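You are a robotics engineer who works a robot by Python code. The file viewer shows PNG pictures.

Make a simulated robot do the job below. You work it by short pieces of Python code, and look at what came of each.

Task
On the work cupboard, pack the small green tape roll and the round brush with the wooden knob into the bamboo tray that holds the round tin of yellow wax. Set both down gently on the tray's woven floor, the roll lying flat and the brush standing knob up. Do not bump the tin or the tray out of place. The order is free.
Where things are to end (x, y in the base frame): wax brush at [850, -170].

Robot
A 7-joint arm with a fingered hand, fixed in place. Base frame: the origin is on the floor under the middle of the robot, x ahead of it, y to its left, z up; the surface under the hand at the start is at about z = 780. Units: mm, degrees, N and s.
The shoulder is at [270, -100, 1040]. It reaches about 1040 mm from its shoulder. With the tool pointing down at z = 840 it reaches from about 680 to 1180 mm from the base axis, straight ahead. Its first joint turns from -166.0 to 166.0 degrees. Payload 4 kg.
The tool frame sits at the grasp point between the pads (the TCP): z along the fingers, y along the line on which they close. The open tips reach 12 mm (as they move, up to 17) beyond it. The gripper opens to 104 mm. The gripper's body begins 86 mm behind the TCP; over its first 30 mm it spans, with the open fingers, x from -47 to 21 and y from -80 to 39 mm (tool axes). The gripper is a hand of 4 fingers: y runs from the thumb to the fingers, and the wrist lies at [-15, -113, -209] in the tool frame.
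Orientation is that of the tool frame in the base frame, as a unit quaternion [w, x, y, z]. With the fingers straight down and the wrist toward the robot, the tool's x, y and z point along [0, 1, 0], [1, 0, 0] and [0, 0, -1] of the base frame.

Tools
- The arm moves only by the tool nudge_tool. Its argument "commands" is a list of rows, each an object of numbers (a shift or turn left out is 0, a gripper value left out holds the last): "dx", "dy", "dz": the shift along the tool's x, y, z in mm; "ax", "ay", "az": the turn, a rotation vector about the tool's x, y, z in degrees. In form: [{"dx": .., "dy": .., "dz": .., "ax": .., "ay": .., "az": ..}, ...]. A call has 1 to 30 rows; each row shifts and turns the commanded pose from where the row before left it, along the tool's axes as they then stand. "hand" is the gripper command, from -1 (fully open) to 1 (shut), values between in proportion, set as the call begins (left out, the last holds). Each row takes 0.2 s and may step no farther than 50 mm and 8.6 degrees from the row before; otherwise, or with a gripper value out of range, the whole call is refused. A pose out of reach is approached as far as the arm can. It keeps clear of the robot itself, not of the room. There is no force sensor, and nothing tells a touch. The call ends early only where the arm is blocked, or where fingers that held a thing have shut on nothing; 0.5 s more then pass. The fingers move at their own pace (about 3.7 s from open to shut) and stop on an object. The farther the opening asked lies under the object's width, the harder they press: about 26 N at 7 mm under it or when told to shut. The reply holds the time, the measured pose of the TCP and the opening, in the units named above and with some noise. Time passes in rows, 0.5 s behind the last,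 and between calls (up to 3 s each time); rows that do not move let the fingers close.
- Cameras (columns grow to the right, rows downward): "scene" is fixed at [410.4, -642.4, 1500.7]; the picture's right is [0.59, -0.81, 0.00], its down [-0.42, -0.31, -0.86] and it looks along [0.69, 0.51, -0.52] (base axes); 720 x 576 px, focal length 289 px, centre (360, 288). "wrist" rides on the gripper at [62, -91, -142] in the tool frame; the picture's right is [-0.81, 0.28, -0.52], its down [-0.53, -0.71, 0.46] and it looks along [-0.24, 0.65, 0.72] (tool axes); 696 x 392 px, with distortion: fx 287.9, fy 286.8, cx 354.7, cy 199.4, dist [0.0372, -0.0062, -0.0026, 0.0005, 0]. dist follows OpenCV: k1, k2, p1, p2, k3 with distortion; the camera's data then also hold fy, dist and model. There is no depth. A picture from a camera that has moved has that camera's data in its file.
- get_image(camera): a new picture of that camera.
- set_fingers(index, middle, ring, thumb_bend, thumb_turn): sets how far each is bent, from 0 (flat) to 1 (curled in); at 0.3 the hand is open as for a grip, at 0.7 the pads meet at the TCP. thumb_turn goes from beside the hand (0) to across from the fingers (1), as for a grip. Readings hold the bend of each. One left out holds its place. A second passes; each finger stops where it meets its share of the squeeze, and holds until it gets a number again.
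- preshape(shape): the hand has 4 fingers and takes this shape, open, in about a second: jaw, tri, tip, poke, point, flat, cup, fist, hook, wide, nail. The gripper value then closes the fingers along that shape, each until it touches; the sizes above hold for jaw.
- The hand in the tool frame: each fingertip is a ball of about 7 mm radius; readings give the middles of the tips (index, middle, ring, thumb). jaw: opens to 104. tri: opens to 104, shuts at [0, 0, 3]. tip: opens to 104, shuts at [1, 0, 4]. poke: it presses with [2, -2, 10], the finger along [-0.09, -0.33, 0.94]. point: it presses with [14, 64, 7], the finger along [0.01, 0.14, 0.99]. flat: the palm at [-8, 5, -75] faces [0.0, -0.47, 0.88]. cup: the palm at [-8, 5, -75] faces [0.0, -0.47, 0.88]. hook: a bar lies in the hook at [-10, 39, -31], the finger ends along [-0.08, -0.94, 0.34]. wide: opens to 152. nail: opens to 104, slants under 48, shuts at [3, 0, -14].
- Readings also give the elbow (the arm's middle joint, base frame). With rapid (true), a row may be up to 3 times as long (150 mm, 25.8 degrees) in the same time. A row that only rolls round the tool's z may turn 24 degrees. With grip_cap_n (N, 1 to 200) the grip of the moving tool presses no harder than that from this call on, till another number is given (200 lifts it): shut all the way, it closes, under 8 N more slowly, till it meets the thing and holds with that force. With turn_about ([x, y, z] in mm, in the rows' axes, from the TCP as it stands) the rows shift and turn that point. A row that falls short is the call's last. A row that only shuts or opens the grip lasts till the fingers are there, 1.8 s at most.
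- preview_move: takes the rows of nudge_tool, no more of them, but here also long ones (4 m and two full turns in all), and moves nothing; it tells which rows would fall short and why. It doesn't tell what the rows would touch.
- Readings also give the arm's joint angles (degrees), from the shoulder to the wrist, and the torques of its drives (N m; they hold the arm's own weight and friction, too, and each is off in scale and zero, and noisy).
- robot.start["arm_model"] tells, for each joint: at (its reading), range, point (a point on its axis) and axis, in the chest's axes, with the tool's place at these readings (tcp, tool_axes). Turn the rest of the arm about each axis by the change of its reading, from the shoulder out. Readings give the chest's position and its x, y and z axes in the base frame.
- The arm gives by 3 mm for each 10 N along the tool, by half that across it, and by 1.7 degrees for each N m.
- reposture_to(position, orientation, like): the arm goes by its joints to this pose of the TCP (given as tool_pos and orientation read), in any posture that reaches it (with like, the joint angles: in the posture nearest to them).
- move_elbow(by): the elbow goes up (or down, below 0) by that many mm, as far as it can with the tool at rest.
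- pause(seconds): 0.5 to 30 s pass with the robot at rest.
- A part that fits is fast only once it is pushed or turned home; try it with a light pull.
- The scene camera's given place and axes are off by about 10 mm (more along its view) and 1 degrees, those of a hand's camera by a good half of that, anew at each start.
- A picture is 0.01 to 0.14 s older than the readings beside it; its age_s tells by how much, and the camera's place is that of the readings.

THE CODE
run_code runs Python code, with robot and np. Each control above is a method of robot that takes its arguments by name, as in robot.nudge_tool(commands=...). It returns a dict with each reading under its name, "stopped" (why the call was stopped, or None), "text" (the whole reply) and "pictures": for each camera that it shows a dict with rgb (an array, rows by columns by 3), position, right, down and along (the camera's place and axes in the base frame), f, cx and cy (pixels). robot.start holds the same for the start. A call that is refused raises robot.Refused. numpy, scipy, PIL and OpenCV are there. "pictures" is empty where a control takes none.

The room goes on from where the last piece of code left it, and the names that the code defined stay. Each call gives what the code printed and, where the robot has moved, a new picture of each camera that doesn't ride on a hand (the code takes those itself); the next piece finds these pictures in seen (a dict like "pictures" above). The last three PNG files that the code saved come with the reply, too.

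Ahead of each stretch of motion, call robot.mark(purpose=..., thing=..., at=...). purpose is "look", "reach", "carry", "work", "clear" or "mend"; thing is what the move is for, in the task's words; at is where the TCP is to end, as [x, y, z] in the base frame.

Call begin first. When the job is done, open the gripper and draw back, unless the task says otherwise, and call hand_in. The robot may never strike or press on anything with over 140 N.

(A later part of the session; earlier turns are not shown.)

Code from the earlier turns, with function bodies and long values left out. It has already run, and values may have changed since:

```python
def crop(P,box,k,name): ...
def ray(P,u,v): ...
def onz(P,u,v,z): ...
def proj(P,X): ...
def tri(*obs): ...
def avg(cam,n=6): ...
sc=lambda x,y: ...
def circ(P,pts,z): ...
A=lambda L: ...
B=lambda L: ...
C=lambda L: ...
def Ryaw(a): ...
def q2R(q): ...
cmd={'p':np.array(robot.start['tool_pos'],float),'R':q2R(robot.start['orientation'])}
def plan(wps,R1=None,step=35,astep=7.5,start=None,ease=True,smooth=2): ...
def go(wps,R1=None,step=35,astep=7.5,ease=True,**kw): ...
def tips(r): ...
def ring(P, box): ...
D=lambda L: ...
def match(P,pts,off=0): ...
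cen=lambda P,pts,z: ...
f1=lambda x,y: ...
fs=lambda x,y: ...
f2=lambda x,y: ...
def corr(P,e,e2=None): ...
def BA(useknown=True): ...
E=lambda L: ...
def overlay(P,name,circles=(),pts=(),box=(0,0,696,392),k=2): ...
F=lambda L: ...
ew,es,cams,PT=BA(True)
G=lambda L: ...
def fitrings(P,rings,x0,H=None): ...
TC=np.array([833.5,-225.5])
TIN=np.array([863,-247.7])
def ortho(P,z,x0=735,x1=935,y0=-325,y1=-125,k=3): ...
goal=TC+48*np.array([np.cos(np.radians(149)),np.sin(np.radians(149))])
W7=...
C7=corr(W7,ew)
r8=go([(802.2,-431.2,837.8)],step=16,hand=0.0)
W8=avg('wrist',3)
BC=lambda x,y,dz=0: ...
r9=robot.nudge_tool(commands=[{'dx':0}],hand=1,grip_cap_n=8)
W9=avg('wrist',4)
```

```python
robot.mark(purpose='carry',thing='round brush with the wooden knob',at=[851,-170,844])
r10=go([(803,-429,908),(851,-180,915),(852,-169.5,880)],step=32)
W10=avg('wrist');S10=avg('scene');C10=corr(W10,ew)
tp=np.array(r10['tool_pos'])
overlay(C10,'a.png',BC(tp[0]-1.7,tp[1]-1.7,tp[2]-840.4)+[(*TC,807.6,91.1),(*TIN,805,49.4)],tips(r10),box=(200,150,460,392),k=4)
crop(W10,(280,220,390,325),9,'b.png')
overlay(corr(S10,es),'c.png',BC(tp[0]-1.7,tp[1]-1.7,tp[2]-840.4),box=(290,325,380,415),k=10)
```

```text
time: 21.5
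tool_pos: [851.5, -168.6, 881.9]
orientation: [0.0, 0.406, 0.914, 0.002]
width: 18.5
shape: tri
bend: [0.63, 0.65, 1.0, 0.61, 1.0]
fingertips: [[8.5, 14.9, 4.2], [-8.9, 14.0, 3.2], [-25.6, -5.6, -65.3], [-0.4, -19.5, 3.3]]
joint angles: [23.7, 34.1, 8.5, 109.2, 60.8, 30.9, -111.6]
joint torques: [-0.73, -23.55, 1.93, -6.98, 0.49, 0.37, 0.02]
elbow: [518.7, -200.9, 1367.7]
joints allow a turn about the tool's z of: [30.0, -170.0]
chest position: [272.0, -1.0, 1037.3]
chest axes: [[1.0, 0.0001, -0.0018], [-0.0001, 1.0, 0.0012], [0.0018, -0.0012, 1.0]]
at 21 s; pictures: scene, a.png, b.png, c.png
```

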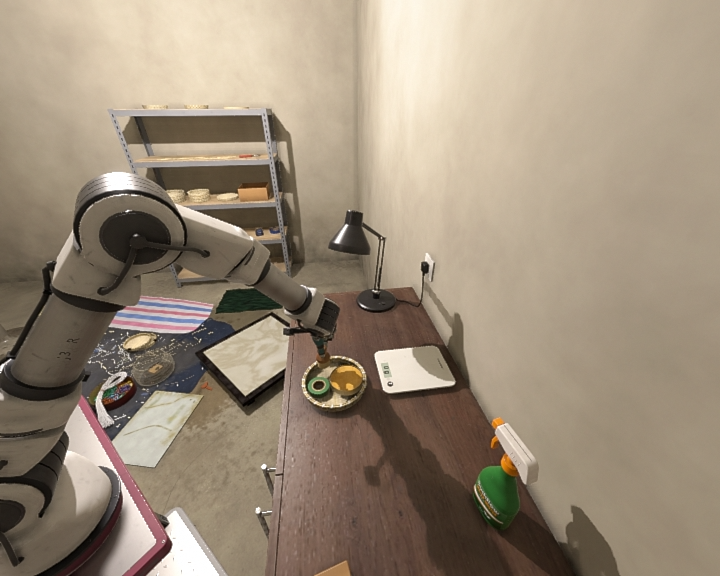

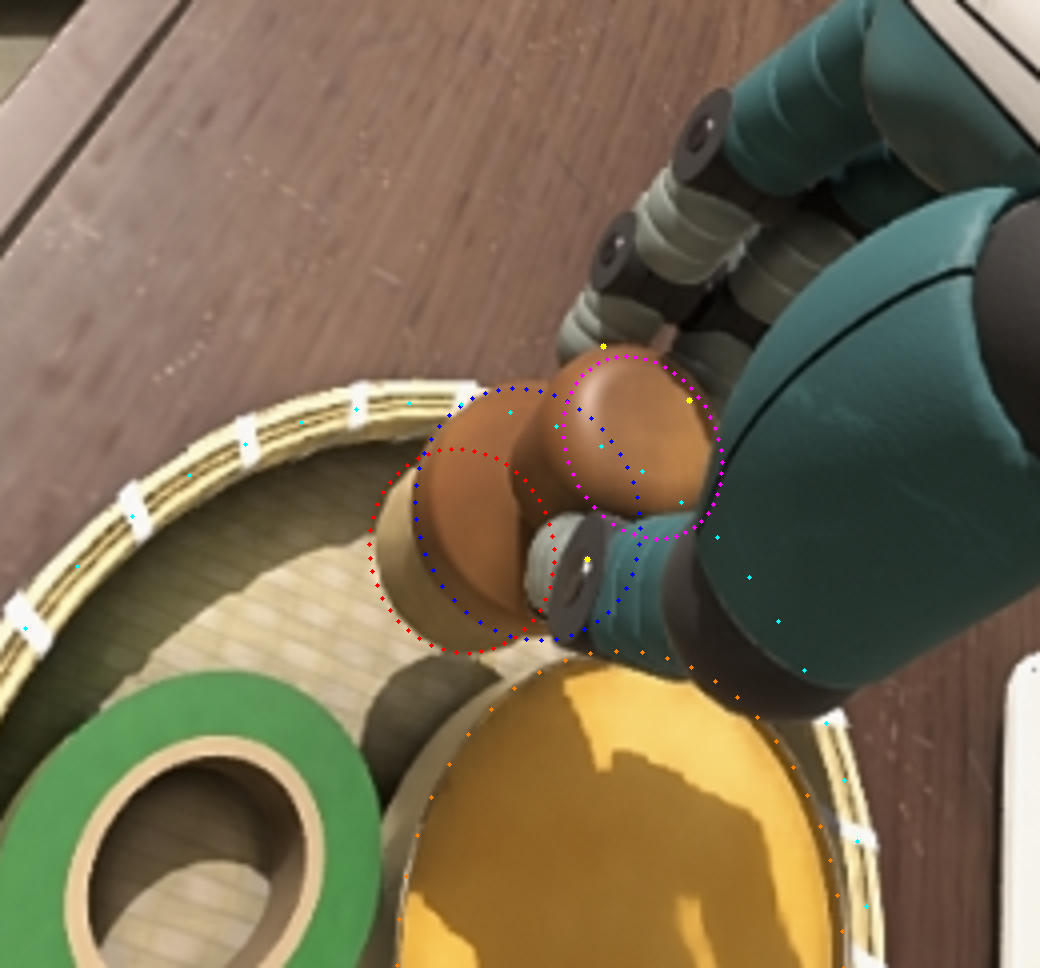

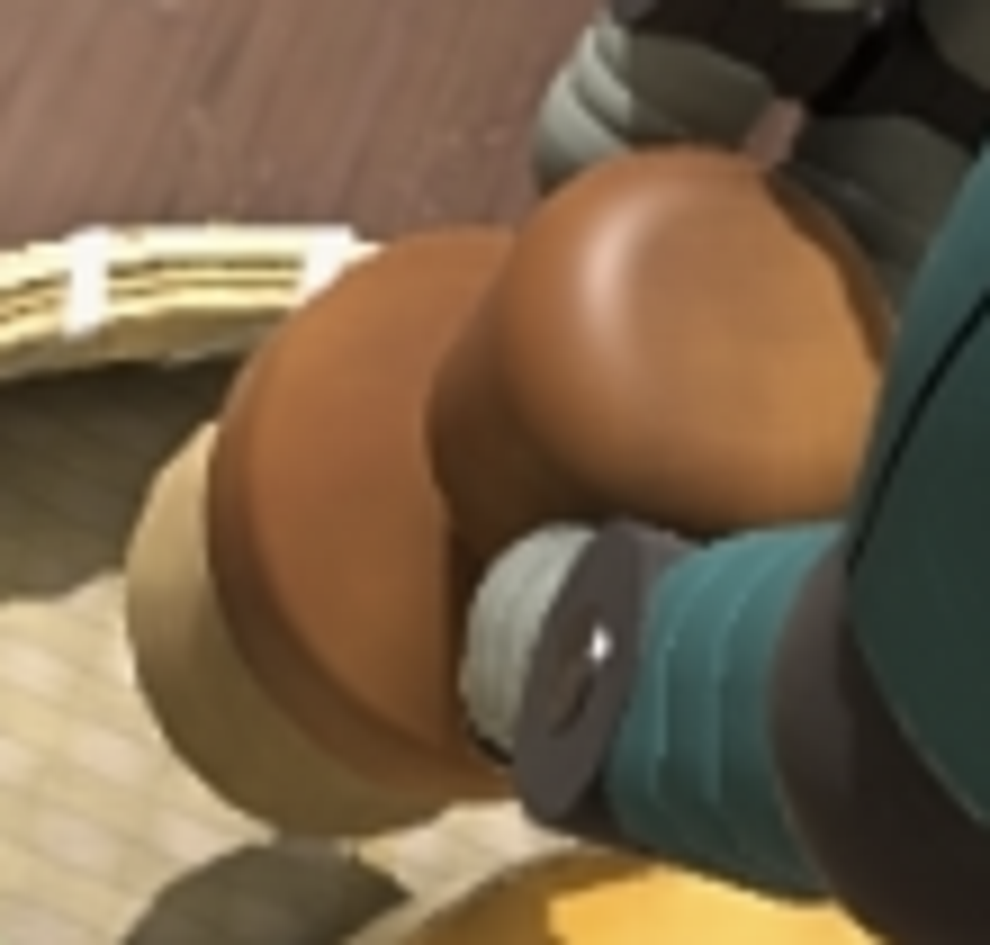

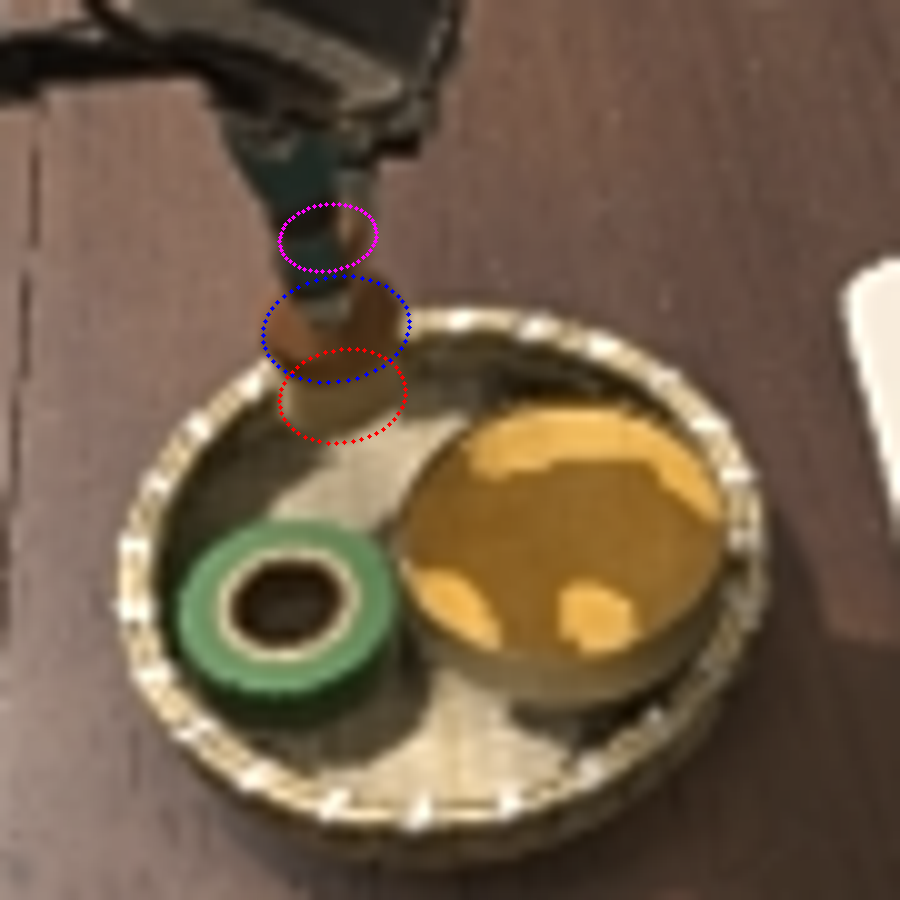

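```python
robot.mark(purpose='carry',thing='round brush with the wooden knob',at=[851,-170,844])
tg=np.array([851.5,-170.3,841.3])
ra,ea,_=plan([tg+[0,0,6]],step=11,ease=False)
rc,ec,_=plan([tg],step=3,start=ea,ease=False)
r11=robot.nudge_tool(commands=ra+rc);cmd.update(ec);print(r11['text'])
W11=avg('wrist');S11=avg('scene');C11=corr(W11,ew)
overlay(C11,'a.png',BC(850,-170,4)+[(*TC,807.6,91.1),(*TIN,805,49.4)],tips(r11),box=(200,150,460,392),k=4)
crop(W11,(270,220,390,345),8,'b.png')
crop(S11,(290,325,380,415),10,'c.png')
```

```text
time: 23.0
tool_pos: [850.7, -170.4, 842.6]
orientation: [0.001, 0.406, 0.914, 0.001]
width: 18.0
shape: tri
bend: [0.63, 0.64, 1.0, 0.61, 1.0]
fingertips: [[8.5, 14.9, 4.2], [-8.9, 14.0, 3.2], [-25.8, -4.2, -65.1], [0.9, -19.0, 2.9]]
joint angles: [26.1, 38.5, 11.6, 109.6, 64.8, 27.3, -118.1]
joint torques: [-0.9, -23.89, 2.18, -6.57, 0.41, 0.42, 0.0]
elbow: [538.1, -221.7, 1348.4]
joints allow a turn about the tool's z of: [20.0, -170.0]
chest position: [272.0, -1.0, 1037.3]
chest axes: [[1.0, 0.0, -0.0019], [0.0, 1.0, 0.0013], [0.0019, -0.0013, 1.0]]
at 23 s; pictures: scene, a.png, b.png, c.png
```

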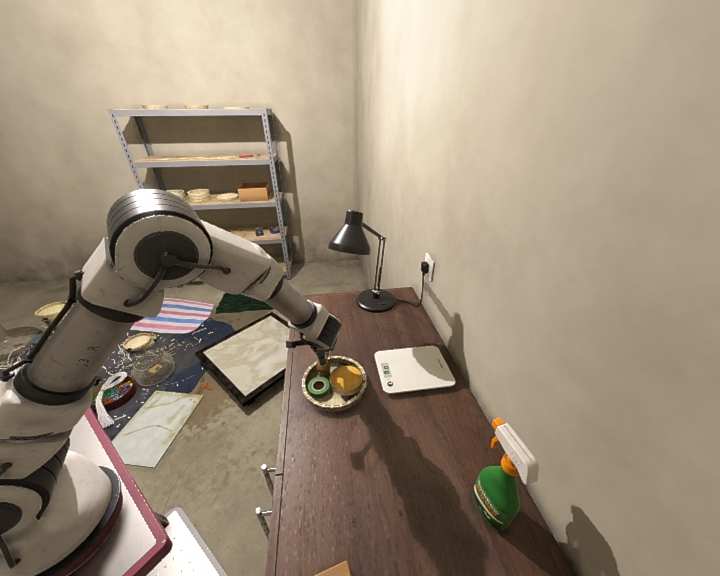

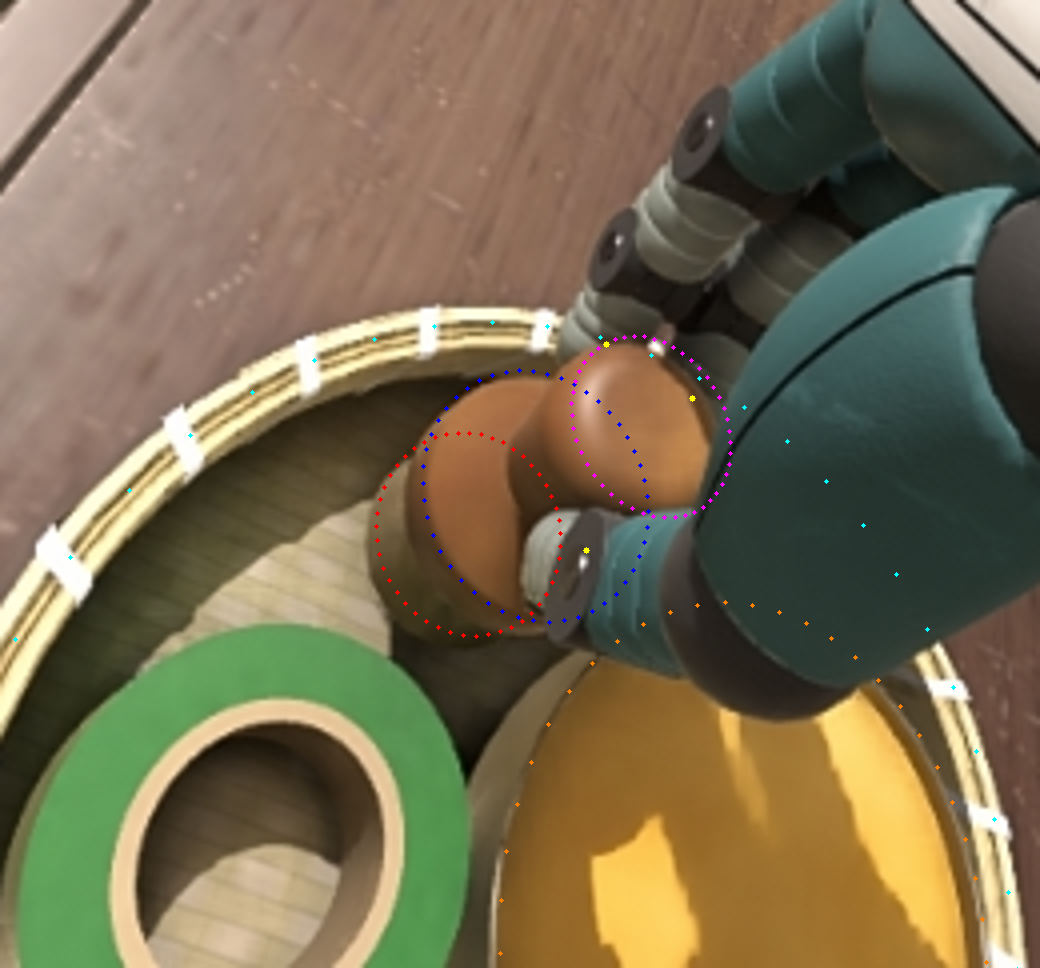

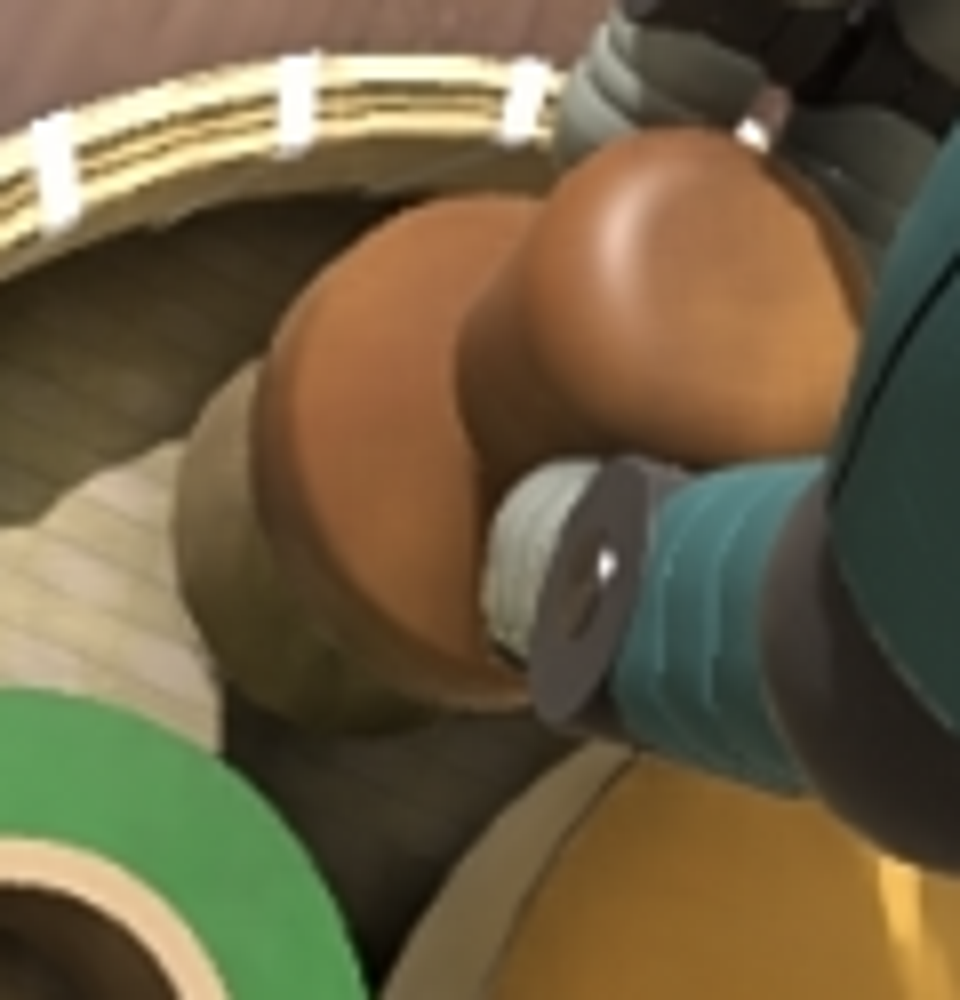

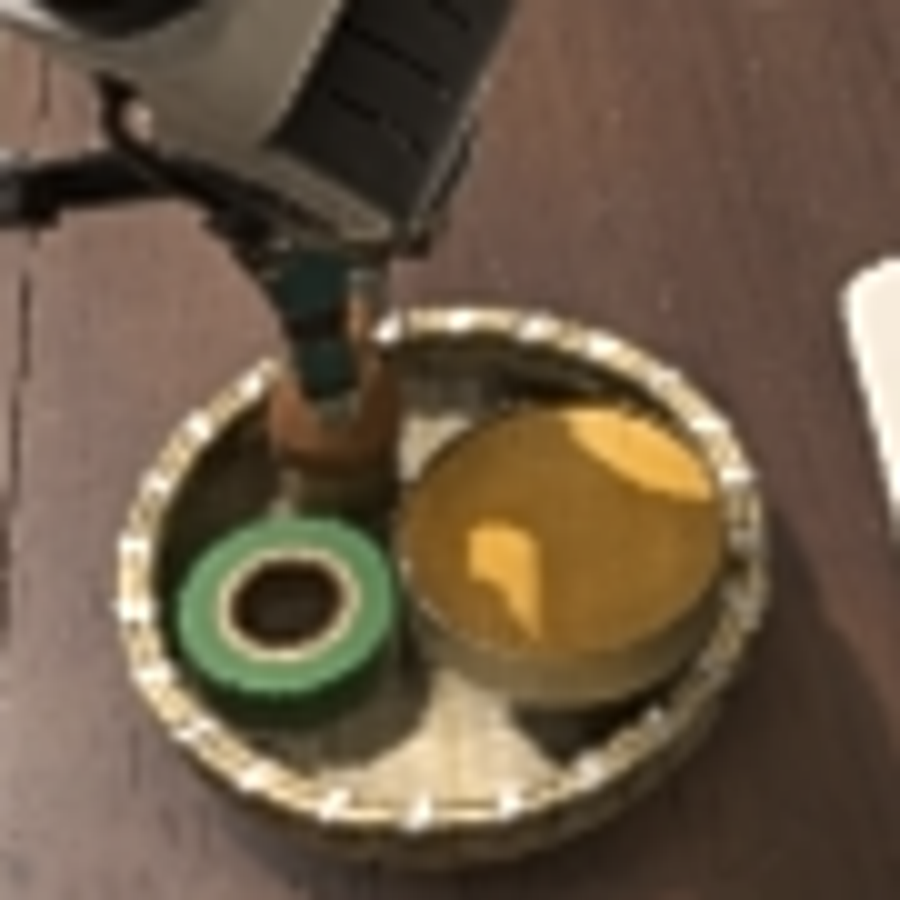

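```python
robot.mark(purpose='clear',thing='round brush with the wooden knob',at=[810,-225,985])
rows,end,_=plan([cmd['p']+[0,0,90],(810,-225,985)],step=26)
r12=robot.nudge_tool(commands=[{'dx':0}]+rows if False else [{'dz':-0.1}]*6+rows,hand=-1);cmd.update(end);print(r12['text'])
W12=avg('wrist');S12=avg('scene');C12=corr(W12,ew)
overlay(C12,'a.png',BC(850,-170,3)+[(*TC,807.6,91.1),(*TIN,805,49.4),(*goal,802,31.4)],box=(170,170,390,392),k=5)
crop(W12,(0,0,696,392),2,'b.png')
crop(S12,(280,330,400,470),8,'c.png')
```

```text
time: 28.1
tool_pos: [808.3, -223.4, 986.9]
orientation: [0.001, 0.406, 0.914, 0.002]
width: 96.6
shape: tri
bend: [0.32, 0.3, 0.95, 0.35, 0.97]
fingertips: [[8.0, 55.5, 4.1], [-9.8, 59.2, 4.5], [-24.9, -6.6, -56.3], [-0.5, -59.2, 1.0]]
joint angles: [27.2, 22.5, 3.4, 108.9, 50.3, 44.0, -102.4]
joint torques: [-1.46, -19.14, 0.23, -8.58, 0.48, 0.3, 0.08]
elbow: [447.6, -187.8, 1419.1]
joints allow a turn about the tool's z of: [260.0, -160.0]
chest position: [271.9, -1.0, 1037.3]
chest axes: [[1.0, 0.0001, -0.0017], [-0.0001, 1.0, 0.0013], [0.0017, -0.0013, 1.0]]
at 28 s; pictures: scene, a.png, b.png, c.png
```

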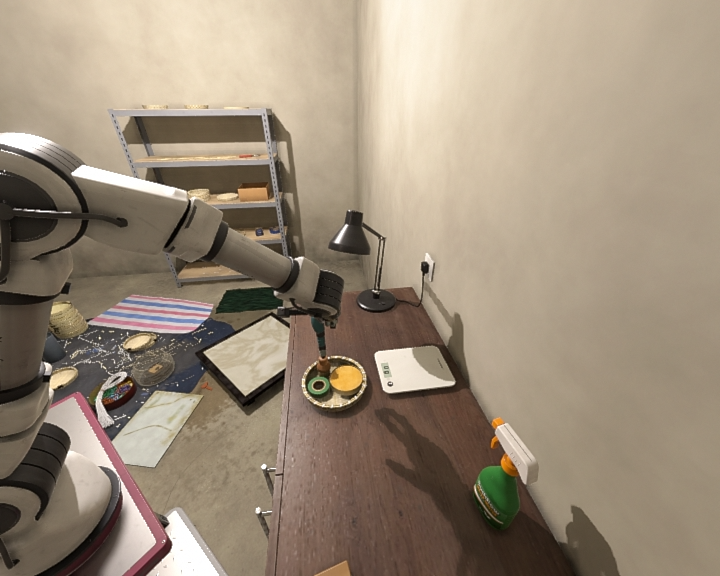

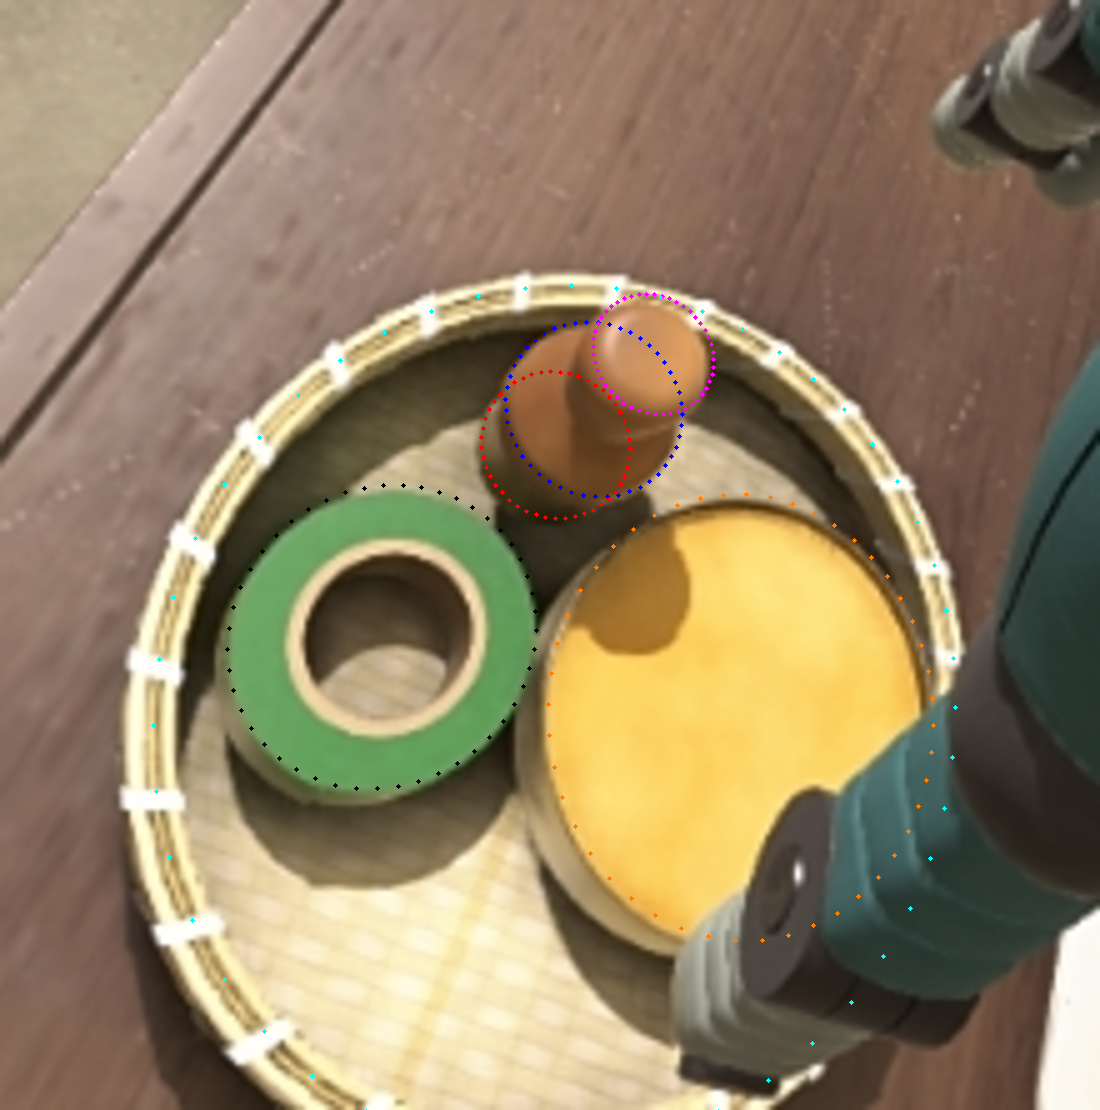

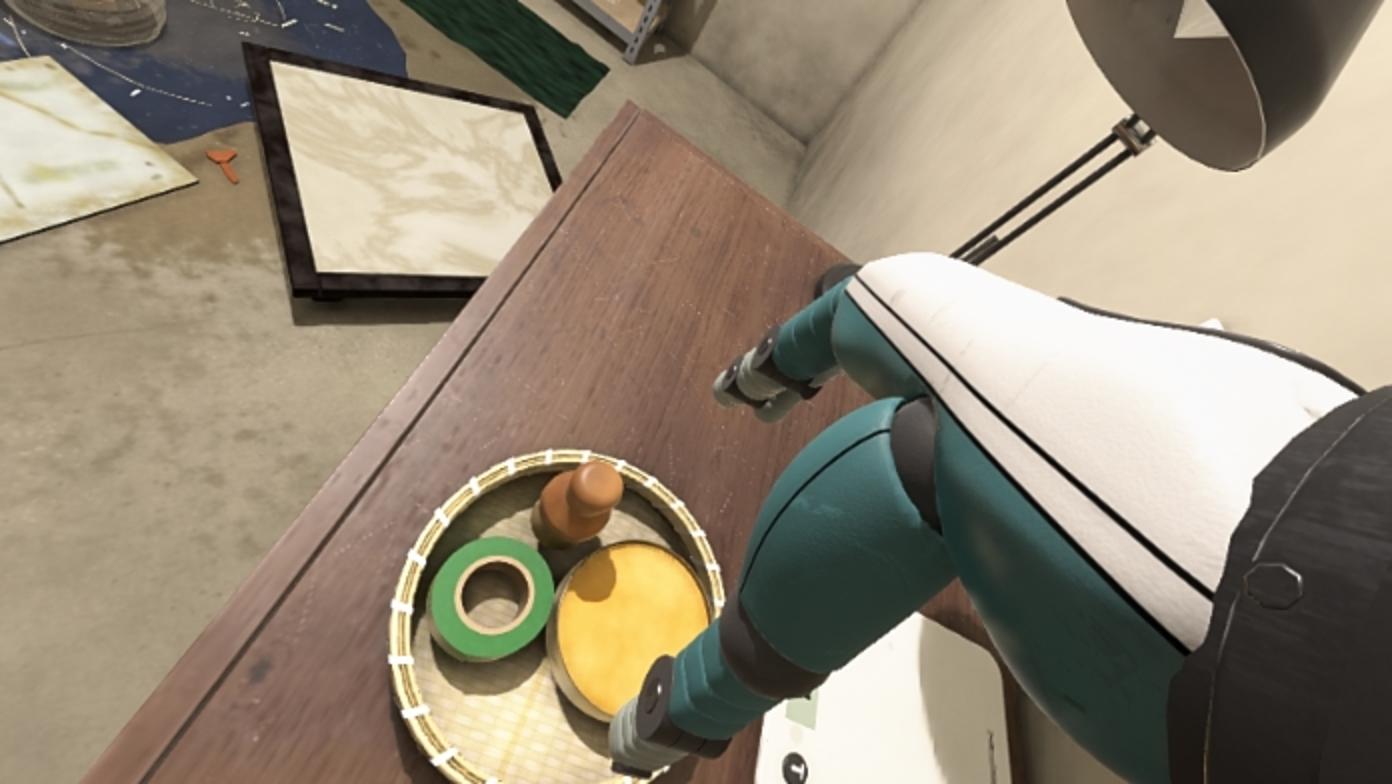

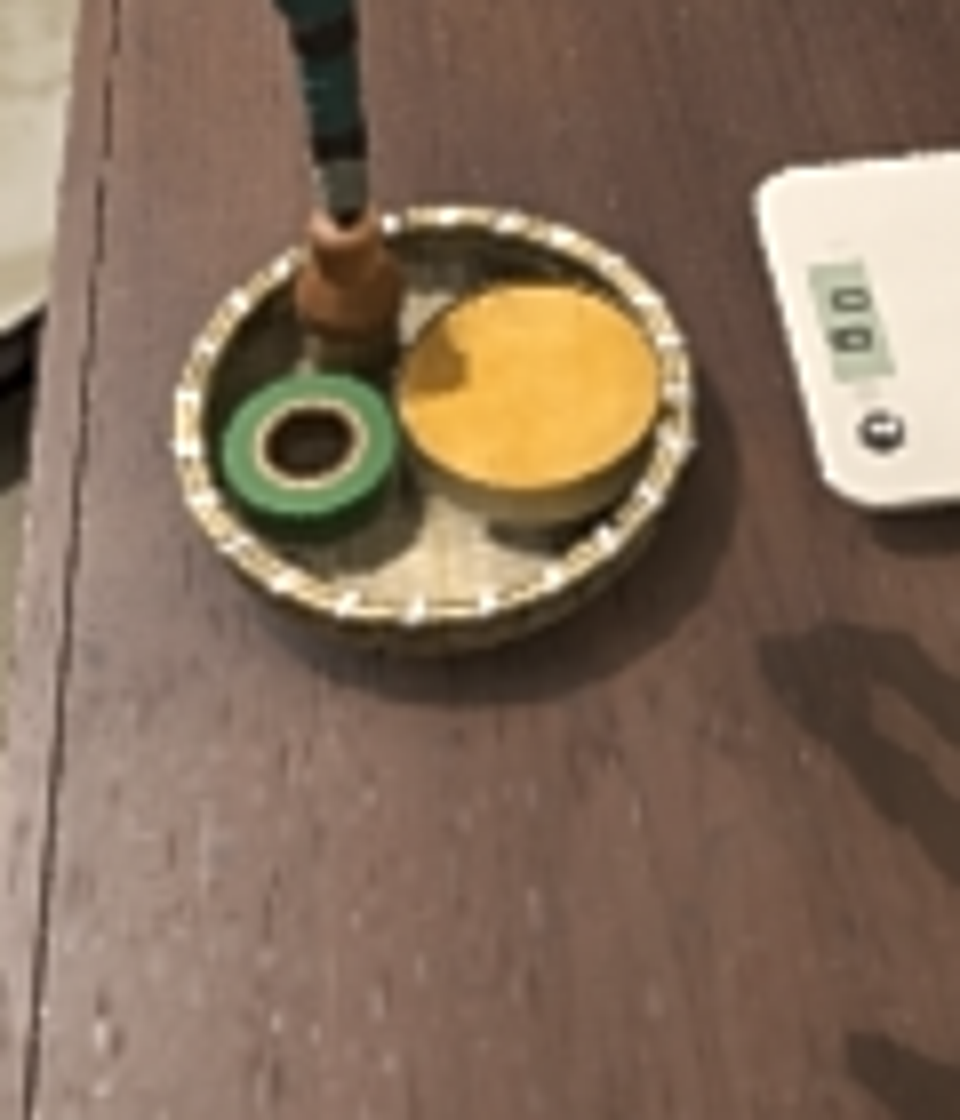

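Request:
hand_in()

```text
Handed in.
```

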